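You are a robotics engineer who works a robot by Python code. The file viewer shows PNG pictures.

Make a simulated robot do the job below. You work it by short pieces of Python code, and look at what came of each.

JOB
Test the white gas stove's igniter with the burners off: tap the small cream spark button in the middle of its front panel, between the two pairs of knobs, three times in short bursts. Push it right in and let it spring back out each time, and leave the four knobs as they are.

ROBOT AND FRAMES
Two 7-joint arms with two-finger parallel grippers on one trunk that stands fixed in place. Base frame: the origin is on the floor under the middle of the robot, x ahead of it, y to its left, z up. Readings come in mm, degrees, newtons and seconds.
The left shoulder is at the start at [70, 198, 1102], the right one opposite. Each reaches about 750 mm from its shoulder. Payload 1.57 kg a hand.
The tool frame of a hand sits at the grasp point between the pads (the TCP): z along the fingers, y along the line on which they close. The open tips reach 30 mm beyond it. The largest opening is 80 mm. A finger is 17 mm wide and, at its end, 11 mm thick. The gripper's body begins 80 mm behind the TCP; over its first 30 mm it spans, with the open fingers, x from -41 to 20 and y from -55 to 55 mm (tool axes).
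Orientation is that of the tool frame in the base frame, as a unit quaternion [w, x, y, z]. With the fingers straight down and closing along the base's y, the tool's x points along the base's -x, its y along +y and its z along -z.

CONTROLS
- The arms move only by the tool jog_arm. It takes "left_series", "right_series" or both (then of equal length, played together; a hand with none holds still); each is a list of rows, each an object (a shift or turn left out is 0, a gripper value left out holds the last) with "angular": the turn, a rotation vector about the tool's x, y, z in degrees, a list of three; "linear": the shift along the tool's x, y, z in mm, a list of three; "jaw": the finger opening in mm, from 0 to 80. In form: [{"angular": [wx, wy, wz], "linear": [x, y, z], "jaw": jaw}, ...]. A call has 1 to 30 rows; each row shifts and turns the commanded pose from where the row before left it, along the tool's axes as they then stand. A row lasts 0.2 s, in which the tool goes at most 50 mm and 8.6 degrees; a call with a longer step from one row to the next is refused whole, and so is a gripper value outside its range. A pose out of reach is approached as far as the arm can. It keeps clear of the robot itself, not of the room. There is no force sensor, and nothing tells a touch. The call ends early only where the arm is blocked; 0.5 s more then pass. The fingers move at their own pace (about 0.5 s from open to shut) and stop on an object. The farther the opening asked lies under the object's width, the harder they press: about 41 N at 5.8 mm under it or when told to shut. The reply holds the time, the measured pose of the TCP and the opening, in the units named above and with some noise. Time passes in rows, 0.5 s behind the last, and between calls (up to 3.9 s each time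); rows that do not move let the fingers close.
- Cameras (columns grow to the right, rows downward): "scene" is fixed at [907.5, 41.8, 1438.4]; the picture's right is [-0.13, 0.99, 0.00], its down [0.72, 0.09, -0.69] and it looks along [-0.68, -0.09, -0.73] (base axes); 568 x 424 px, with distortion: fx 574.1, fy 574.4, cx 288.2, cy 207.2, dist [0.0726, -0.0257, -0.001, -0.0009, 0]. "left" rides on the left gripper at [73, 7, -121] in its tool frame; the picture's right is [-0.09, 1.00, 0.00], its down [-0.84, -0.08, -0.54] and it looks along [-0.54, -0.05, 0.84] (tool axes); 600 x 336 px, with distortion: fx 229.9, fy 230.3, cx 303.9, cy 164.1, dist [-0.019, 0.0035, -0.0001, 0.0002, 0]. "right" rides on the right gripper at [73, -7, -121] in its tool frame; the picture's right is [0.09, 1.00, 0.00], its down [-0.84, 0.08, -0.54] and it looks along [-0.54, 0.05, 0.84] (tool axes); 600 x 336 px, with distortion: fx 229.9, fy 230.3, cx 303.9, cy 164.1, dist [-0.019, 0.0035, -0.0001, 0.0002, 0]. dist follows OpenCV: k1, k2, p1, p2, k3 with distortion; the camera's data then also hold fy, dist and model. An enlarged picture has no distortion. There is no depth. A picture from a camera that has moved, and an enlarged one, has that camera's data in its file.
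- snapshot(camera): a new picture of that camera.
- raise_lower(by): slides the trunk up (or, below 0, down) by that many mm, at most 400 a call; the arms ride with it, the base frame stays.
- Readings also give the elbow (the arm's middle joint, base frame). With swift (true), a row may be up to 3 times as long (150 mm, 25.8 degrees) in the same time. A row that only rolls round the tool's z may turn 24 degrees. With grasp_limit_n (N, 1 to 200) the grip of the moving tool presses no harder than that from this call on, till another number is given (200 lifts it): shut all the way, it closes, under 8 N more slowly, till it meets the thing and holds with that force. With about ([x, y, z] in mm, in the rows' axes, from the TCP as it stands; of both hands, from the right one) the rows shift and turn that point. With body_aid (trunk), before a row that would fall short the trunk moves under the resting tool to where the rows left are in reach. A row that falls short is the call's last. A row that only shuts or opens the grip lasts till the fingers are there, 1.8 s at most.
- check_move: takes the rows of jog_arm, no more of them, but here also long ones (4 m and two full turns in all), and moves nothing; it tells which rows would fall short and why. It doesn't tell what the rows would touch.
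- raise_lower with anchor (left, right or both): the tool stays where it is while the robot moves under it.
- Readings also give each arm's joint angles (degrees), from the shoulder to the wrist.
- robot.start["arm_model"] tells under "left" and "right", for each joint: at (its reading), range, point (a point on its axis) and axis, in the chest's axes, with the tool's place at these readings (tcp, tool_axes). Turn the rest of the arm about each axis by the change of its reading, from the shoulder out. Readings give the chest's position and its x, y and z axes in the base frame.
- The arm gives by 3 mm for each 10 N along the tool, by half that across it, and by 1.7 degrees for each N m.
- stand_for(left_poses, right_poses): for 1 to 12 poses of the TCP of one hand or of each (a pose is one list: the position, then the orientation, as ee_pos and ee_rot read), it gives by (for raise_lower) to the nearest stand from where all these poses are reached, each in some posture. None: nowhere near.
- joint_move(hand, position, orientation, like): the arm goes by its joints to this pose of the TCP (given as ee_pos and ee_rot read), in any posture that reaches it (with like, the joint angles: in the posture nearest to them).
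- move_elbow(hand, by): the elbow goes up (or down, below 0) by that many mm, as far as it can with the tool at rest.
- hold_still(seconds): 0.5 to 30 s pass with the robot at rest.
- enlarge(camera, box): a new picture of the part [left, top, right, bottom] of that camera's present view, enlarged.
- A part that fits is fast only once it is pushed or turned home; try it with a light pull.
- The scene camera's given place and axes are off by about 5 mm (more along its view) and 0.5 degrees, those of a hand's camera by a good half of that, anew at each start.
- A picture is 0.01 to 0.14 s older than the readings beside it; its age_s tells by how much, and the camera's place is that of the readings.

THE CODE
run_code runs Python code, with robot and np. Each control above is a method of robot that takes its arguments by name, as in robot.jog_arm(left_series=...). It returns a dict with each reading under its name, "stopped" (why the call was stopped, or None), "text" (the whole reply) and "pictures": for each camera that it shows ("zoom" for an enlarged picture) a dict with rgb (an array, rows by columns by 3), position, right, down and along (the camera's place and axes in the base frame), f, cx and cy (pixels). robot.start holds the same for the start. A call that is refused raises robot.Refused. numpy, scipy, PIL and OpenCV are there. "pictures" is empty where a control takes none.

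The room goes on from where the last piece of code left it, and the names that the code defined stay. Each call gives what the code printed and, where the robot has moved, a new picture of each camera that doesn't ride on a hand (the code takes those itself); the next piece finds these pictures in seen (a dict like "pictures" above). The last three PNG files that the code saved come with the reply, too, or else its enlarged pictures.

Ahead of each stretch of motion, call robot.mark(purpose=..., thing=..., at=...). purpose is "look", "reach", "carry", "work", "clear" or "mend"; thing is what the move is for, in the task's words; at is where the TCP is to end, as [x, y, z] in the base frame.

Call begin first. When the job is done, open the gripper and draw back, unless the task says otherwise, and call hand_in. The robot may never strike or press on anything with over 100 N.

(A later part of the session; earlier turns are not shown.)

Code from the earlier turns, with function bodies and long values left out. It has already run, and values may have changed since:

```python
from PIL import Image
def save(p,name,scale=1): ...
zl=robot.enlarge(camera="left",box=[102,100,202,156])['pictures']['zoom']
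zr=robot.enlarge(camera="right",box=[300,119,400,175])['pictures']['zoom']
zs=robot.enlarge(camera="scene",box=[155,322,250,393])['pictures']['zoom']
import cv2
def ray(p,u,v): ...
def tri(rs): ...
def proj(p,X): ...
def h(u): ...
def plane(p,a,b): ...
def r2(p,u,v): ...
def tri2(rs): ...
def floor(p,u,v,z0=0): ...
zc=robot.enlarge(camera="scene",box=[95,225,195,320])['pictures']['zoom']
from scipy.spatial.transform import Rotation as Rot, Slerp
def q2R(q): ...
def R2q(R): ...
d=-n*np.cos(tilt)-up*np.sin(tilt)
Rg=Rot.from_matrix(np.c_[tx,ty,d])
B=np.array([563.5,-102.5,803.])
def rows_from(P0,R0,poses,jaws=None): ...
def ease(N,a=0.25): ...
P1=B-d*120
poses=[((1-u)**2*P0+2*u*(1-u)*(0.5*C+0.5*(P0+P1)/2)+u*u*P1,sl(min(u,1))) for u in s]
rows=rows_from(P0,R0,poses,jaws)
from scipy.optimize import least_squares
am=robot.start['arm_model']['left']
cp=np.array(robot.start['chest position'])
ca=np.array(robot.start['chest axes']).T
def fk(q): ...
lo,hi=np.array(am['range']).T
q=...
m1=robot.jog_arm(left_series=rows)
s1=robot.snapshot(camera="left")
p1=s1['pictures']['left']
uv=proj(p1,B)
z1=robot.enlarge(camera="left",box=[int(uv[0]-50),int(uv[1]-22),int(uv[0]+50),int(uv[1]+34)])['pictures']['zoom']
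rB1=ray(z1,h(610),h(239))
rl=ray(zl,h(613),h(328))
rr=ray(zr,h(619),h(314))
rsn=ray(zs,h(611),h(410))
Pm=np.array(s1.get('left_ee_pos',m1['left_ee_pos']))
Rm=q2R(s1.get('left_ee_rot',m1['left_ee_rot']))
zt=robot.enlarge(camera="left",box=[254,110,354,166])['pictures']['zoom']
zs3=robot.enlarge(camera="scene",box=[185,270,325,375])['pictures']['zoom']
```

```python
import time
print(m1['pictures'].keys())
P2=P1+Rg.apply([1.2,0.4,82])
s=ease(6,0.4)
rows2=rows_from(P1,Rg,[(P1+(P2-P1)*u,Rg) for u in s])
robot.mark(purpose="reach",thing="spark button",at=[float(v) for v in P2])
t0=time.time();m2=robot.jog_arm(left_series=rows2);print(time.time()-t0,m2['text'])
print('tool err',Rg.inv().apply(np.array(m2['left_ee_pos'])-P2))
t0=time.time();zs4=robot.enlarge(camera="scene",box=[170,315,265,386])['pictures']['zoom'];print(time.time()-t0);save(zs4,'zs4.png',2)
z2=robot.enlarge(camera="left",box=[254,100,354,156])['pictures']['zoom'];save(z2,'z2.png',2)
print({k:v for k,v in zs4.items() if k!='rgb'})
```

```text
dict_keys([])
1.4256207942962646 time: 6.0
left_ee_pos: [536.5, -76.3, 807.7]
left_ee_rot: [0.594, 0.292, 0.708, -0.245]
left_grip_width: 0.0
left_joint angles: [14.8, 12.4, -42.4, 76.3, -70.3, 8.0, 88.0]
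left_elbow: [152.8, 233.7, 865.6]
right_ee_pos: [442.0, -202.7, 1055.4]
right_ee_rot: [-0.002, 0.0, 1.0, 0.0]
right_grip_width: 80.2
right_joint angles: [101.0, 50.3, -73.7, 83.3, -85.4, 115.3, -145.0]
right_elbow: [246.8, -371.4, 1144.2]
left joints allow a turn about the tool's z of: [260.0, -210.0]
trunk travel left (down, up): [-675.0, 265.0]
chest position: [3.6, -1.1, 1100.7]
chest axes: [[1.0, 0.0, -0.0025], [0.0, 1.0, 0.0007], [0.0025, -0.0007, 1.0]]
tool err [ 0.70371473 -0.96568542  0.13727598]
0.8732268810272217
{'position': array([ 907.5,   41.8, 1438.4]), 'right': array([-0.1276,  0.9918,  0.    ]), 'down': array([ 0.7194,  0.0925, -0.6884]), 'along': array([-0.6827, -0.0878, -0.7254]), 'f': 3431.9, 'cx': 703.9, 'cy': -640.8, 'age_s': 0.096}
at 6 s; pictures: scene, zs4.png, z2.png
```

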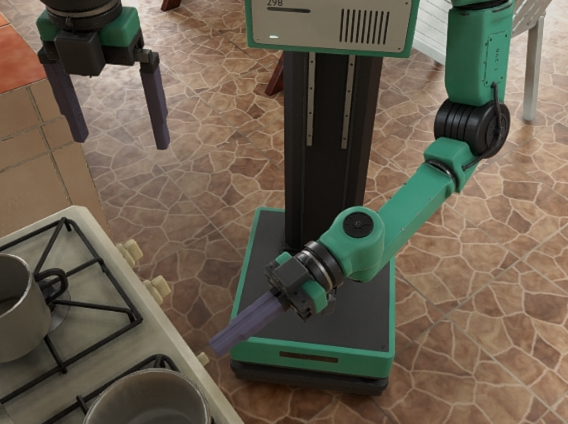

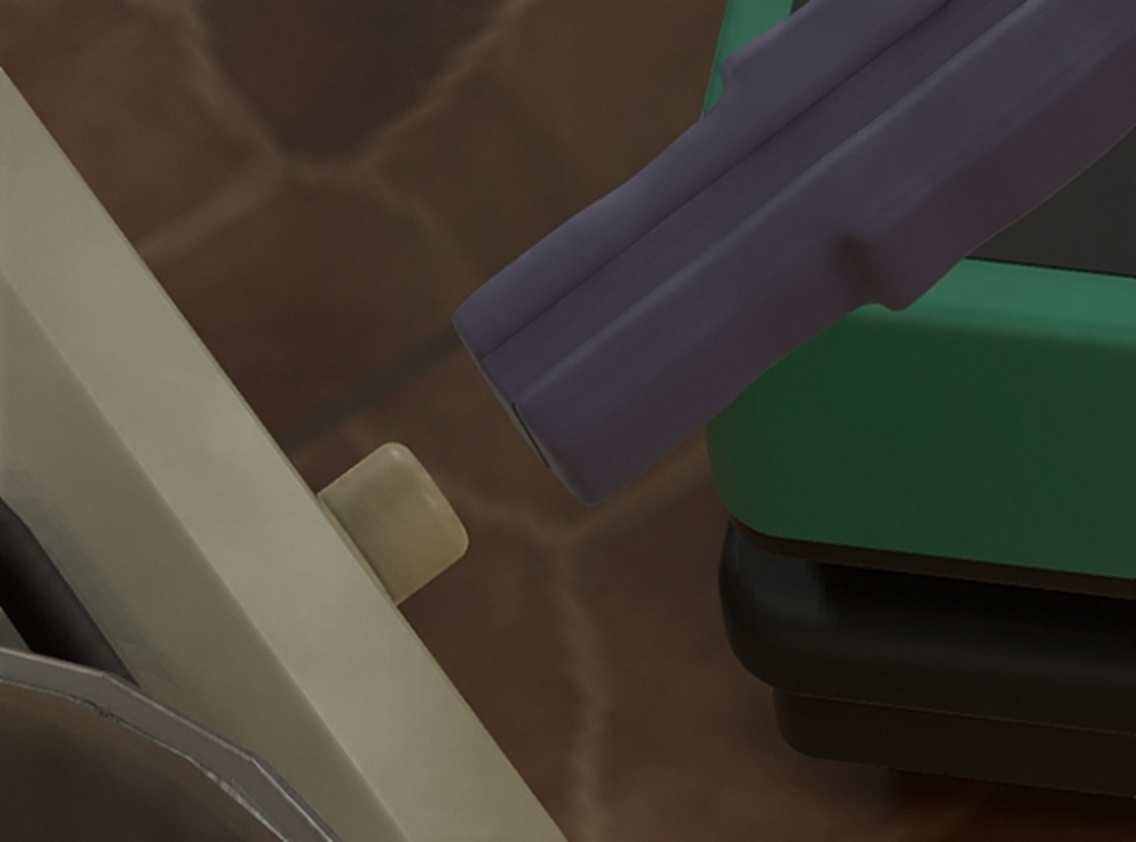

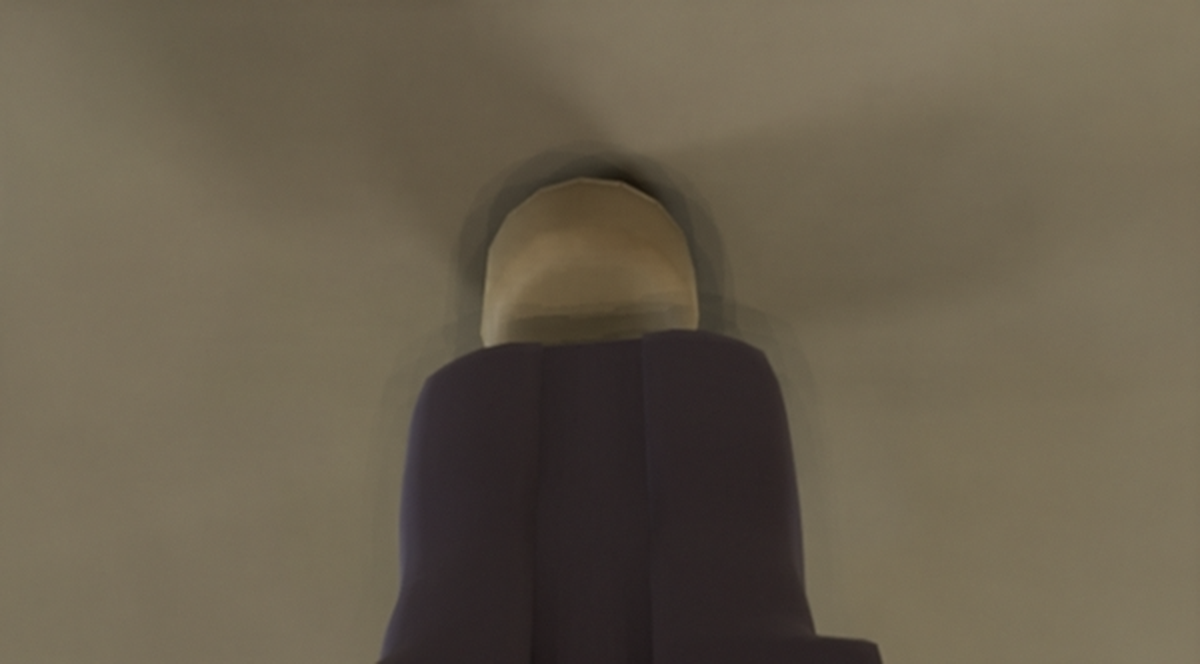

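```python
gap=11.7
def zrows(steps): return [{"linear":[0,0,float(v)]} for v in steps]
def depth(m): return float(Rg.inv().apply(np.array(m['left_ee_pos'])-P2)[2]-gap)
robot.mark(purpose="work",thing="spark button",at=[float(v) for v in P2+d*(gap+6)])
cmd=10.5
a=robot.jog_arm(left_series=zrows([8,8,gap+cmd-16]))
log=[(a['time'],a['stopped'],cmd,depth(a),a['left_ee_pos'])]
ok=a['stopped'] is None
if ok and cmd-depth(a)<3.0:
    cmd+=4
    a=robot.jog_arm(left_series=zrows([4]));log.append((a['time'],a['stopped'],cmd,depth(a),a['left_ee_pos']))
    ok=a['stopped'] is None
if ok:
    st=(cmd+8)/2
    tap=[st,st,0,0]
    b=robot.jog_arm(left_series=zrows([-st,-st,0]+tap+[-st,-st,0]+tap+[-st,-st-(gap-8)]))
else:
    b=robot.jog_arm(left_series=zrows([-max(0,depth(a)+gap)/2]*2))
log.append((b['time'],b['stopped'],-gap,depth(b),b['left_ee_pos']))
for l in log: print(l)
print(a['text']);print(b['text'])
zs5=robot.enlarge(camera="scene",box=[170,315,265,386])['pictures']['zoom'];save(zs5,'zs5.png',2)
p3=robot.snapshot(camera="left")['pictures']['left'];save(p3,'l3.png',2)
```

```text
(7.1, None, 10.5, 3.339116416858319, [545.7, -88.3, 806.9])
(8.7, 'stopped in row 6 (left hand): the arm was blocked; the commanded pose is now the measured one', -11.7, 5.079318405797412, [548.4, -87.7, 805.3])
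time: 7.1
left_ee_pos: [545.7, -88.3, 806.9]
left_ee_rot: [0.594, 0.292, 0.709, -0.245]
left_grip_width: 0.0
left_joint angles: [16.1, 7.3, -40.6, 70.7, -69.3, 9.5, 83.7]
left_elbow: [157.5, 213.1, 867.3]
right_ee_pos: [440.7, -199.7, 1055.8]
right_ee_rot: [-0.001, -0.001, 1.0, -0.001]
right_grip_width: 80.2
right_joint angles: [100.9, 50.1, -73.7, 83.0, -85.5, 115.2, -145.2]
right_elbow: [246.1, -372.4, 1145.4]
left joints allow a turn about the tool's z of: [260.0, -210.0]
trunk travel left (down, up): [-675.0, 265.0]
chest position: [-0.0, 1.6, 1101.4]
chest axes: [[1.0, 0.0005, -0.0003], [-0.0005, 1.0, -0.0009], [0.0003, 0.0009, 1.0]]
time: 8.7
left_ee_pos: [548.4, -87.7, 805.3]
left_ee_rot: [0.593, 0.292, 0.709, -0.244]
left_grip_width: 11.9
left_joint angles: [16.2, 8.2, -41.2, 71.6, -69.2, 8.9, 84.4]
left_elbow: [161.0, 214.4, 867.1]
right_ee_pos: [440.8, -203.2, 1055.4]
right_ee_rot: [-0.002, 0.0, 1.0, 0.0]
right_grip_width: 80.2
right_joint angles: [100.9, 50.3, -73.7, 83.3, -85.5, 115.2, -145.0]
right_elbow: [246.2, -373.2, 1143.6]
left joints allow a turn about the tool's z of: [260.0, -210.0]
trunk travel left (down, up): [-675.0, 265.0]
chest position: [3.5, -1.0, 1101.0]
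chest axes: [[1.0, -0.0001, -0.0028], [0.0001, 1.0, 0.0011], [0.0028, -0.0011, 1.0]]
stopped in row 6 (left hand): the arm was blocked; the commanded pose is now the measured one
at 9 s; pictures: scene, zs5.png, l3.png
```

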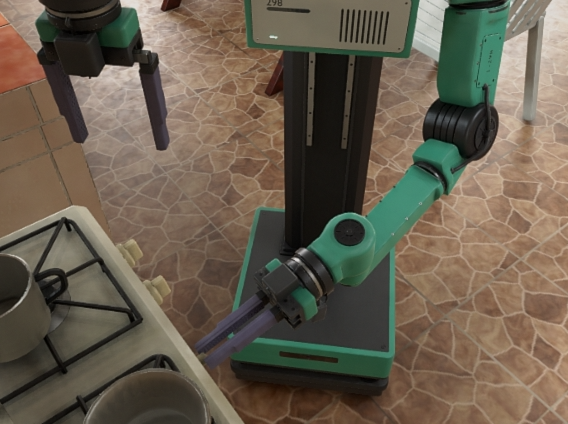

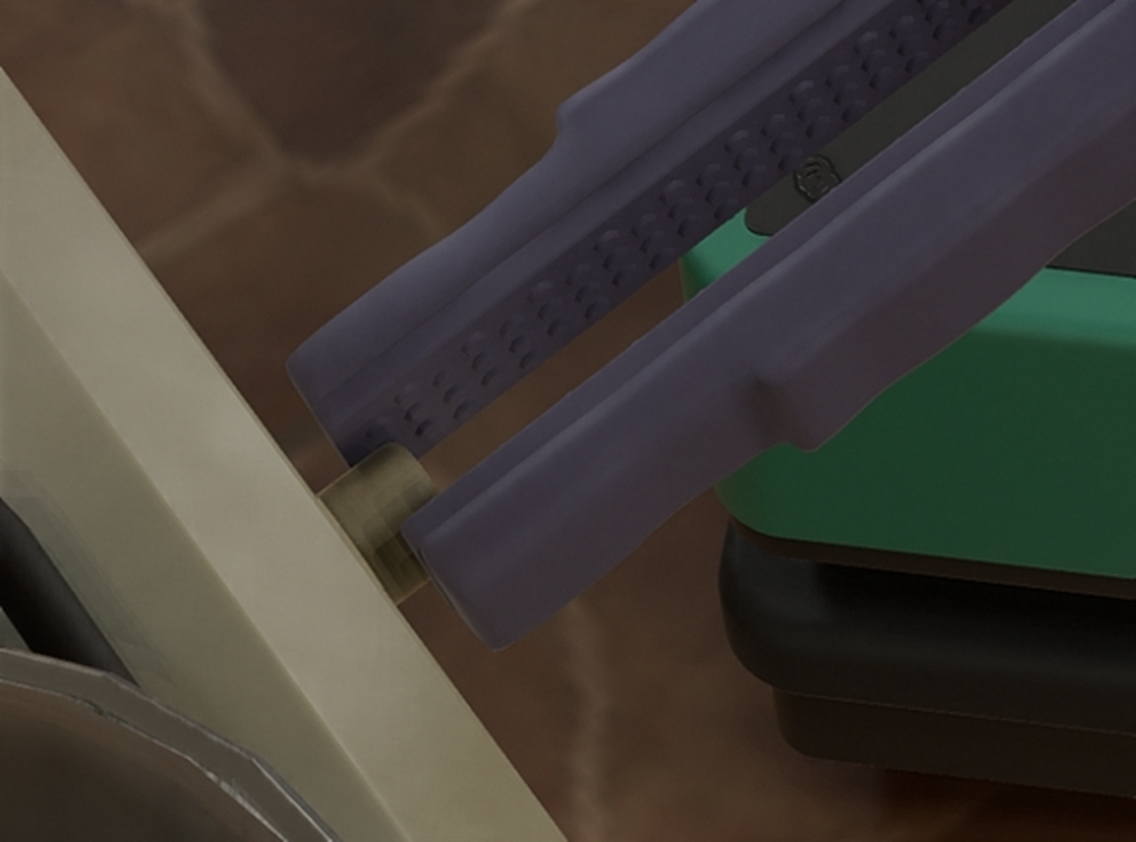

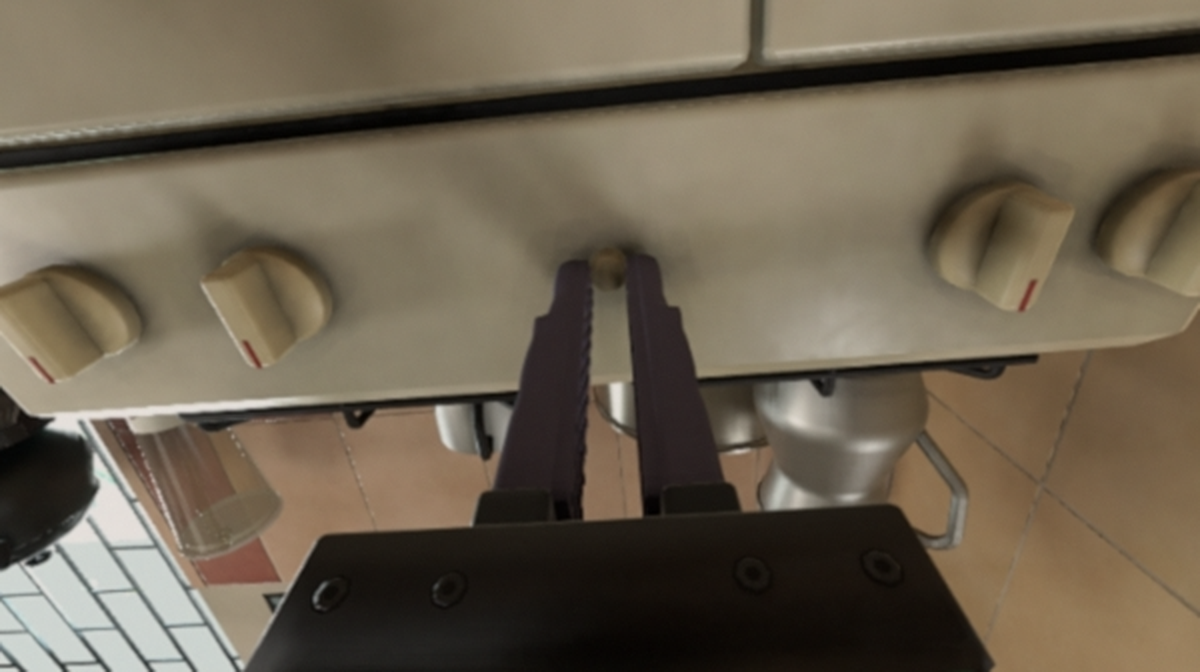

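```python
z3=robot.enlarge(camera="left",box=[254,105,354,161])['pictures']['zoom'];save(z3,'z3.png',2)
A=np.asarray(zs4['rgb']);Bb=np.asarray(zs5['rgb'])
cr=lambda I:cv2.resize(I[190:330,130:270],None,fx=4,fy=4,interpolation=cv2.INTER_CUBIC)
Image.fromarray(np.hstack([cr(A),cr(Bb)]).astype(np.uint8)).save('cmp.png')
for m in (m2,a,b): print(Rg.inv().apply(np.array(m['left_ee_pos'])-P2).round(2))
print(seen.keys())
```

```text
[ 0.7  -0.97  0.14]
[-1.11 -2.95 15.04]
[ 0.21 -0.61 16.78]
dict_keys(['scene'])
at 9 s; pictures: z3.png, cmp.png
```

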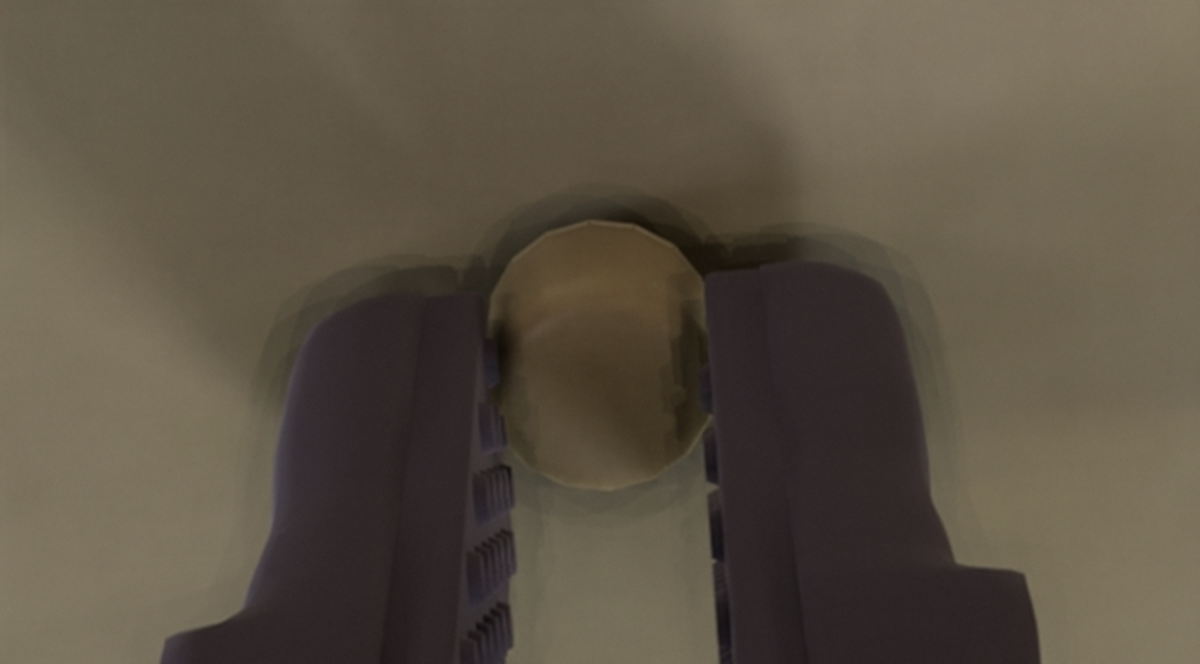

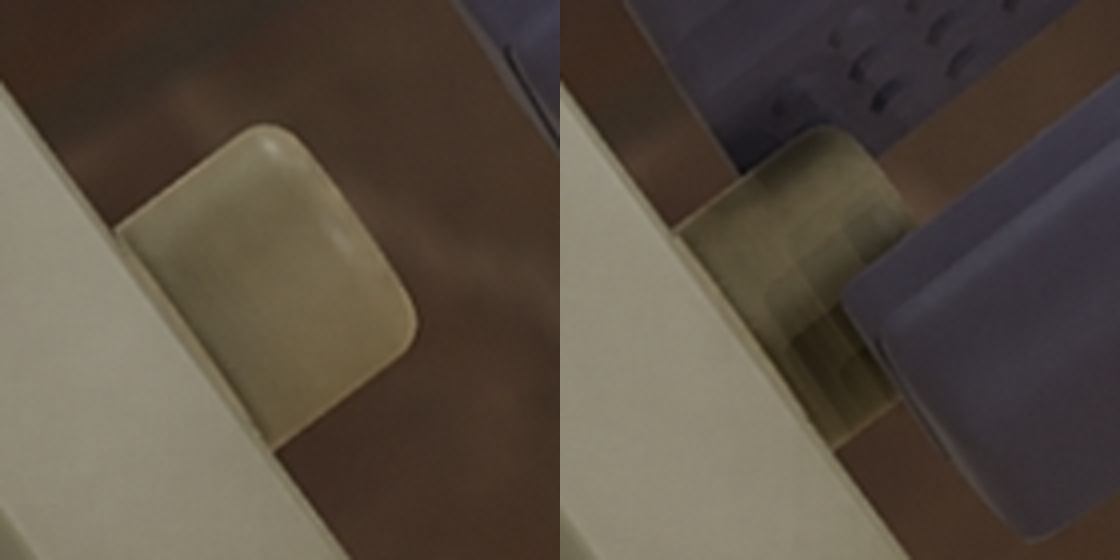

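```python
Pb=np.array(b['left_ee_pos']);Rb=q2R(b['left_ee_rot'])
P3=Pb+Rb.apply([0,16.0,-13])
robot.mark(purpose="mend",thing="spark button",at=[float(v) for v in P3])
m3=robot.jog_arm(left_series=[{"jaw":22},{"linear":[0,0,-7]},{"linear":[0,3,-5]},{"linear":[0,8,-1]},{"linear":[0,5,0]}])
print(m3['text']);print(Rg.inv().apply(np.array(m3['left_ee_pos'])-P2).round(2))
zs6=robot.enlarge(camera="scene",box=[170,315,265,386])['pictures']['zoom'];save(zs6,'zs6.png',2)
z4=robot.enlarge(camera="left",box=[244,100,344,156])['pictures']['zoom'];save(z4,'z4.png',2)
```

```text
time: 10.4
left_ee_pos: [551.2, -66.8, 809.4]
left_ee_rot: [0.593, 0.293, 0.709, -0.245]
left_grip_width: 21.6
left_joint angles: [16.1, 12.0, -40.9, 73.9, -68.2, 10.1, 86.0]
left_elbow: [156.3, 231.9, 868.0]
right_ee_pos: [440.4, -202.7, 1055.7]
right_ee_rot: [-0.002, 0.0, 1.0, 0.0]
right_grip_width: 80.2
right_joint angles: [100.9, 50.3, -73.7, 83.3, -85.5, 115.2, -145.0]
right_elbow: [246.2, -373.2, 1143.6]
left joints allow a turn about the tool's z of: [260.0, -220.0]
trunk travel left (down, up): [-675.0, 265.0]
chest position: [3.3, -0.6, 1101.0]
chest axes: [[1.0, 0.0, -0.0026], [0.0, 1.0, 0.0007], [0.0026, -0.0007, 1.0]]
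[-1.61 16.15  3.46]
at 10 s; pictures: scene, zs6.png, z4.png
```

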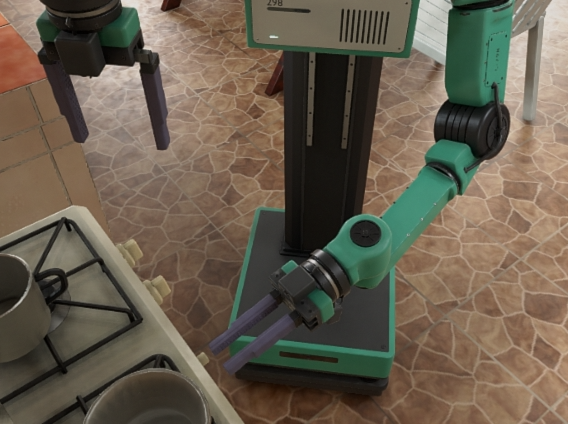

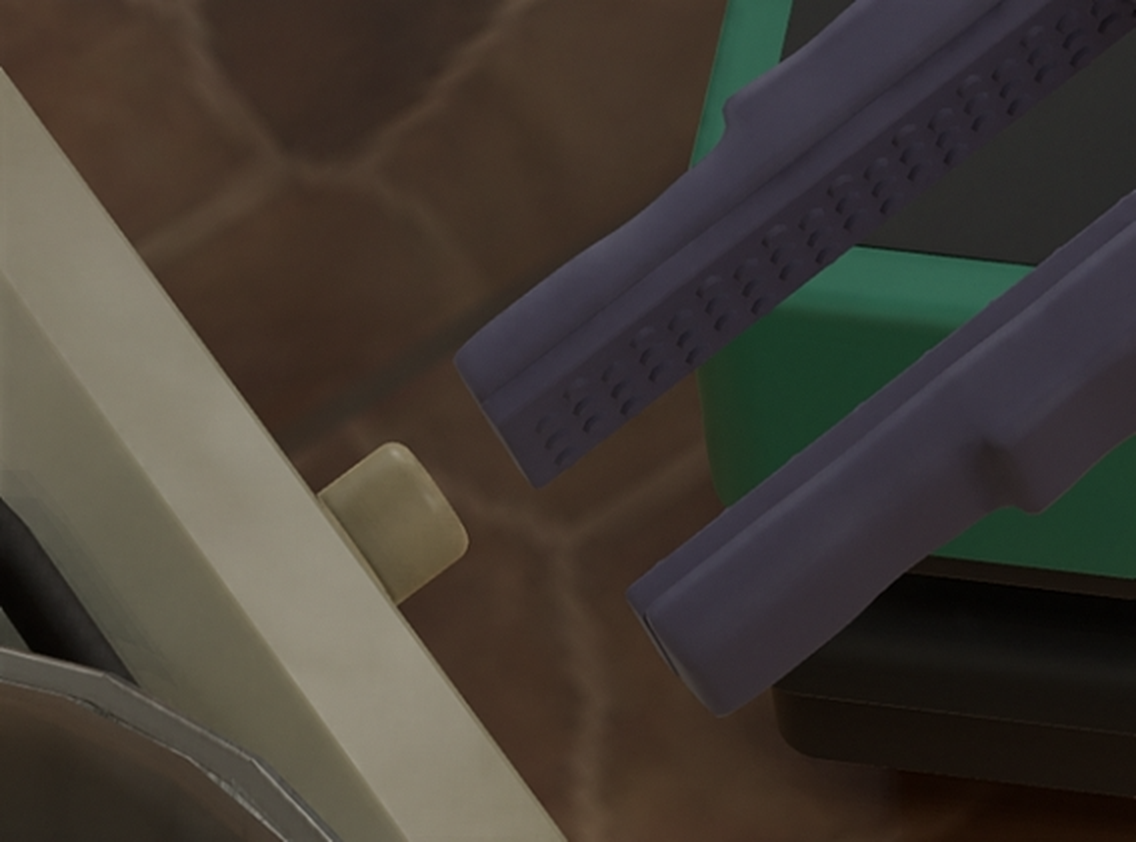

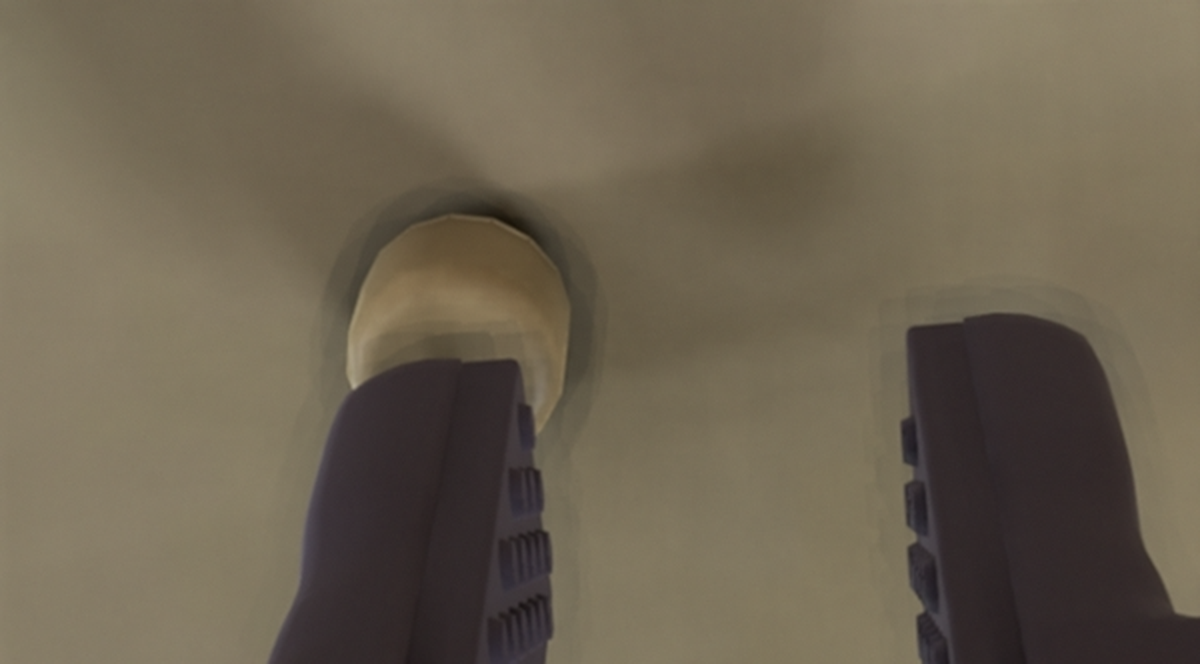

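```python
Bc=np.array([566,-104.5,800.5])
print('px per mm (1x)',proj(zs6,Bc+d)-proj(zs6,Bc))
robot.mark(purpose="work",thing="spark button",at=[float(v) for v in P3+Rb.apply([2,0,13])])
c1=robot.jog_arm(left_series=[{"linear":[2,0,7.5]},{"linear":[0,0,5]},{"linear":[0,0,4.2]}])
zs7=robot.enlarge(camera="scene",box=[170,315,265,386])['pictures']['zoom']
c2=robot.jog_arm(left_series=zrows([-9,-7.7]))
for m in (c1,c2): print(m['time'],m['stopped'],m['left_grip_width'],Rg.inv().apply(np.array(m['left_ee_pos'])-P2).round(2),m['chest position'],m['chest axes'])
zs8=robot.enlarge(camera="scene",box=[170,315,265,386])['pictures']['zoom']
save(zs7,'zs7.png',2)
cr=lambda I:cv2.resize(np.asarray(I['rgb'])[170:330,130:290],None,fx=3,fy=3,interpolation=cv2.INTER_CUBIC)
Image.fromarray(np.hstack([cr(zs6),cr(zs7),cr(zs8)]).astype(np.uint8)).save('cmp.png')
```

```text
px per mm (1x) [-3.97630124  3.04846826]
11.4 None 21.7 [ 1.26 13.95 14.81] [1.1, 0.0, 1101.7] [[1.0, 0.0003, -0.0014], [-0.0003, 1.0, -0.0002], [0.0014, 0.0002, 1.0]]
12.3 None 21.5 [ 1.12 15.3   2.37] [3.2, -0.9, 1101.5] [[1.0, -0.0002, -0.0024], [0.0002, 1.0, 0.0005], [0.0024, -0.0005, 1.0]]
at 12 s; pictures: scene, zs7.png, cmp.png
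```

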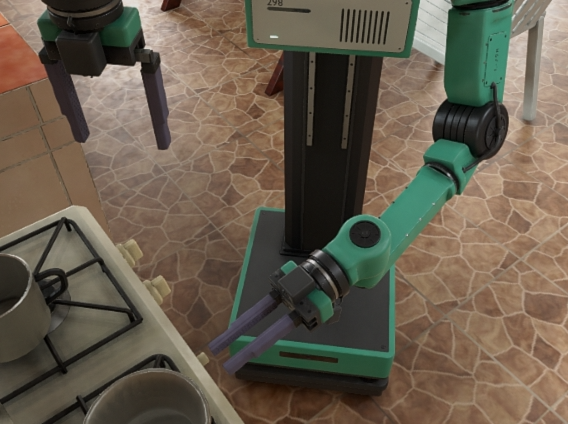

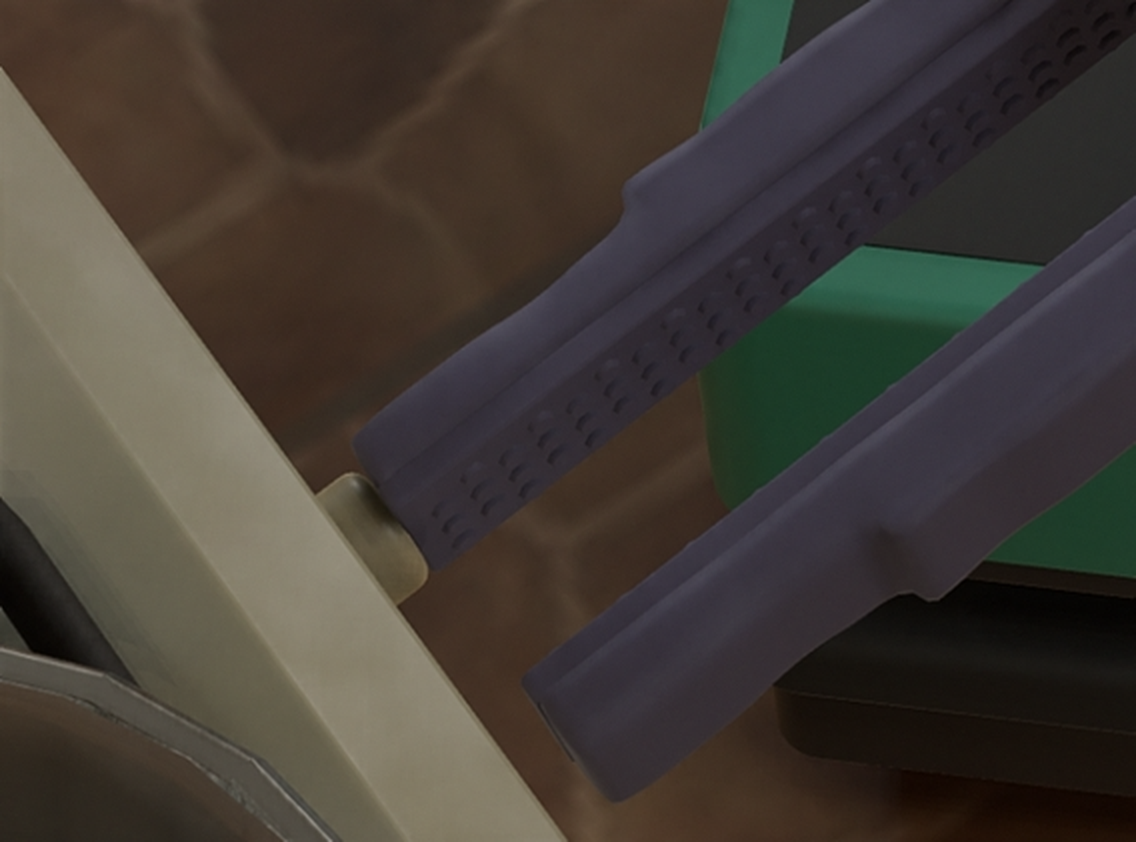

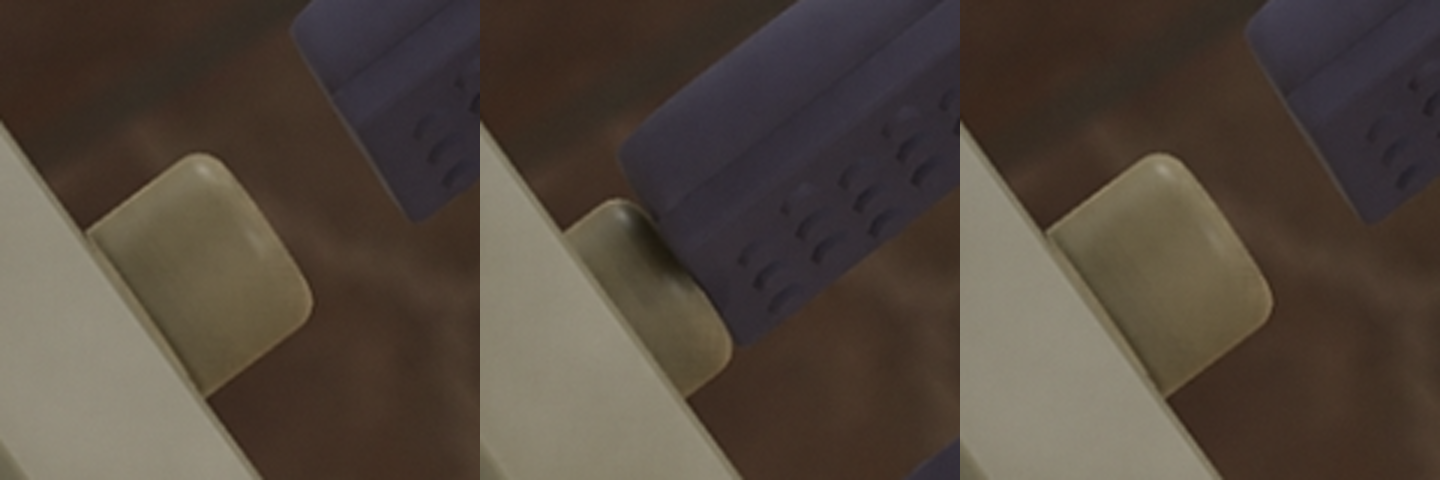

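```python
Pc=P3+Rb.apply([2,0,0])
P4=Pc+Rb.apply([-15,0,-115])
s=ease(7,0.35)
robot.mark(purpose="clear",thing="spark button",at=[float(v) for v in P4])
m4=robot.jog_arm(left_series=rows_from(Pc,Rb,[(Pc+(P4-Pc)*u,Rb) for u in s],[30,45,60,75,80,80,80]))
print(m4['text'])
p5=robot.snapshot(camera="left")['pictures']['left'];save(p5,'l5.png',2)
zc2=robot.enlarge(camera="scene",box=[95,225,195,320])['pictures']['zoom']
zs9=robot.enlarge(camera="scene",box=[170,315,265,386])['pictures']['zoom']
Image.fromarray(np.hstack([zc['rgb'],zc2['rgb']]).astype(np.uint8)).save('knobs.png')
Image.fromarray(np.hstack([zs4['rgb'],zs9['rgb']]).astype(np.uint8)).save('btn.png')
```

```text
time: 14.0
left_ee_pos: [472.2, 11.9, 842.5]
left_ee_rot: [0.592, 0.294, 0.709, -0.246]
left_grip_width: 79.5
left_joint angles: [2.6, 38.1, -40.2, 103.6, -66.3, 4.5, 95.9]
left_elbow: [100.9, 338.2, 896.5]
right_ee_pos: [440.3, -202.6, 1056.7]
right_ee_rot: [-0.002, 0.0, 1.0, -0.001]
right_grip_width: 80.2
right_joint angles: [100.9, 50.2, -73.7, 83.1, -85.5, 115.3, -145.1]
right_elbow: [245.4, -371.1, 1141.6]
left joints allow a turn about the tool's z of: [280.0, -220.0]
trunk travel left (down, up): [-675.0, 265.0]
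chest position: [2.9, -0.5, 1101.5]
chest axes: [[1.0, 0.0, -0.0023], [0.0, 1.0, 0.0002], [0.0023, -0.0002, 1.0]]
at 14 s; pictures: scene, l5.png, knobs.png, btn.png
```

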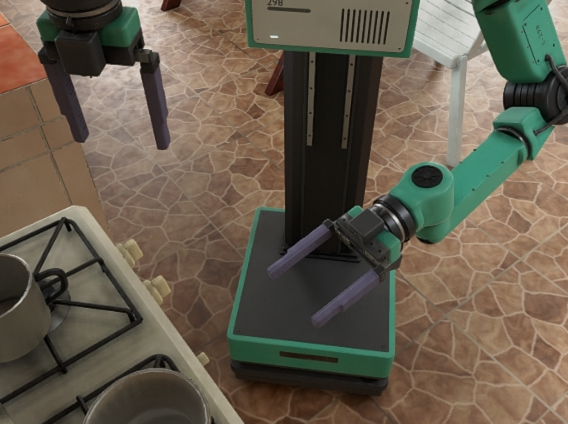

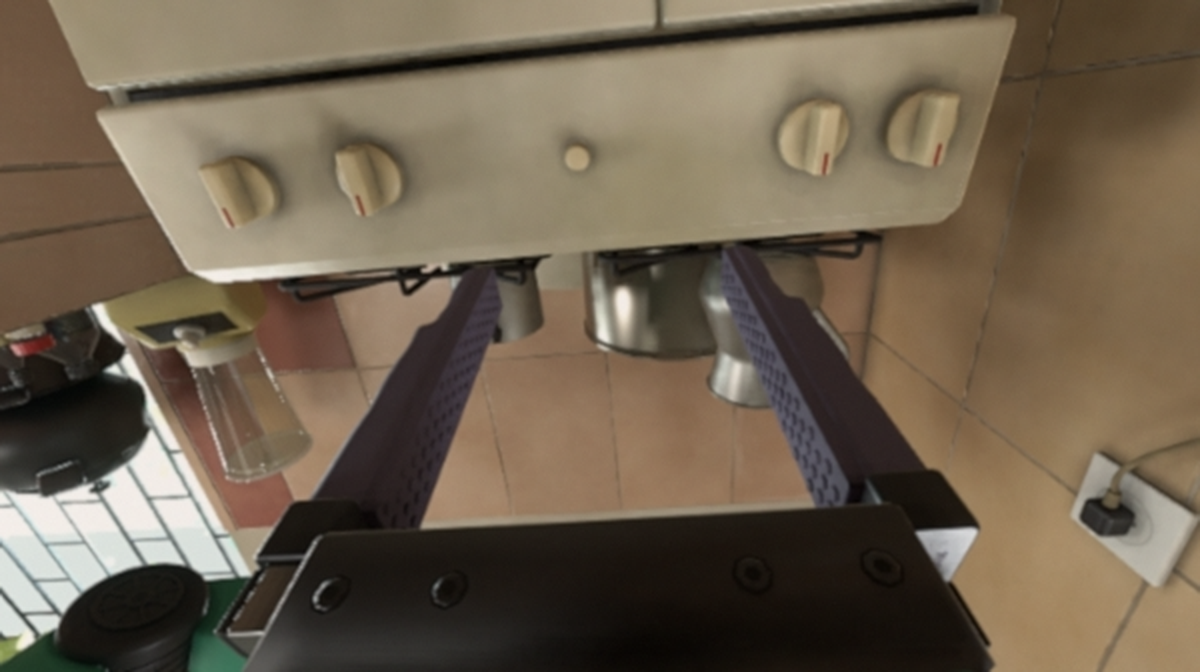

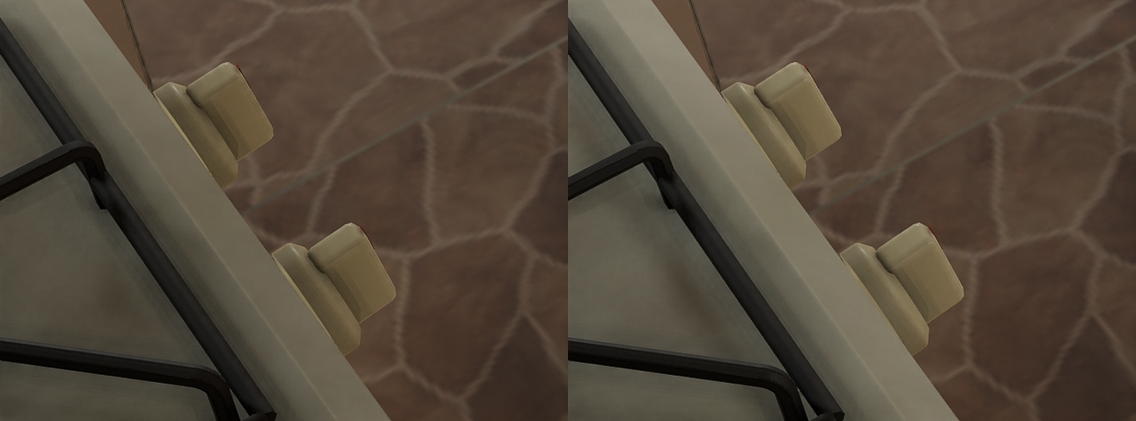

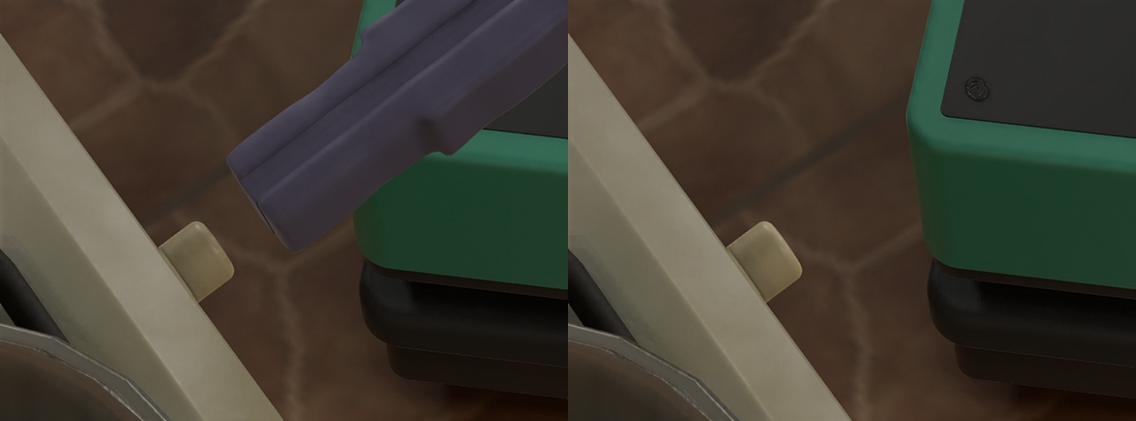

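Request:
hand_in()

```text
Handed in.
```

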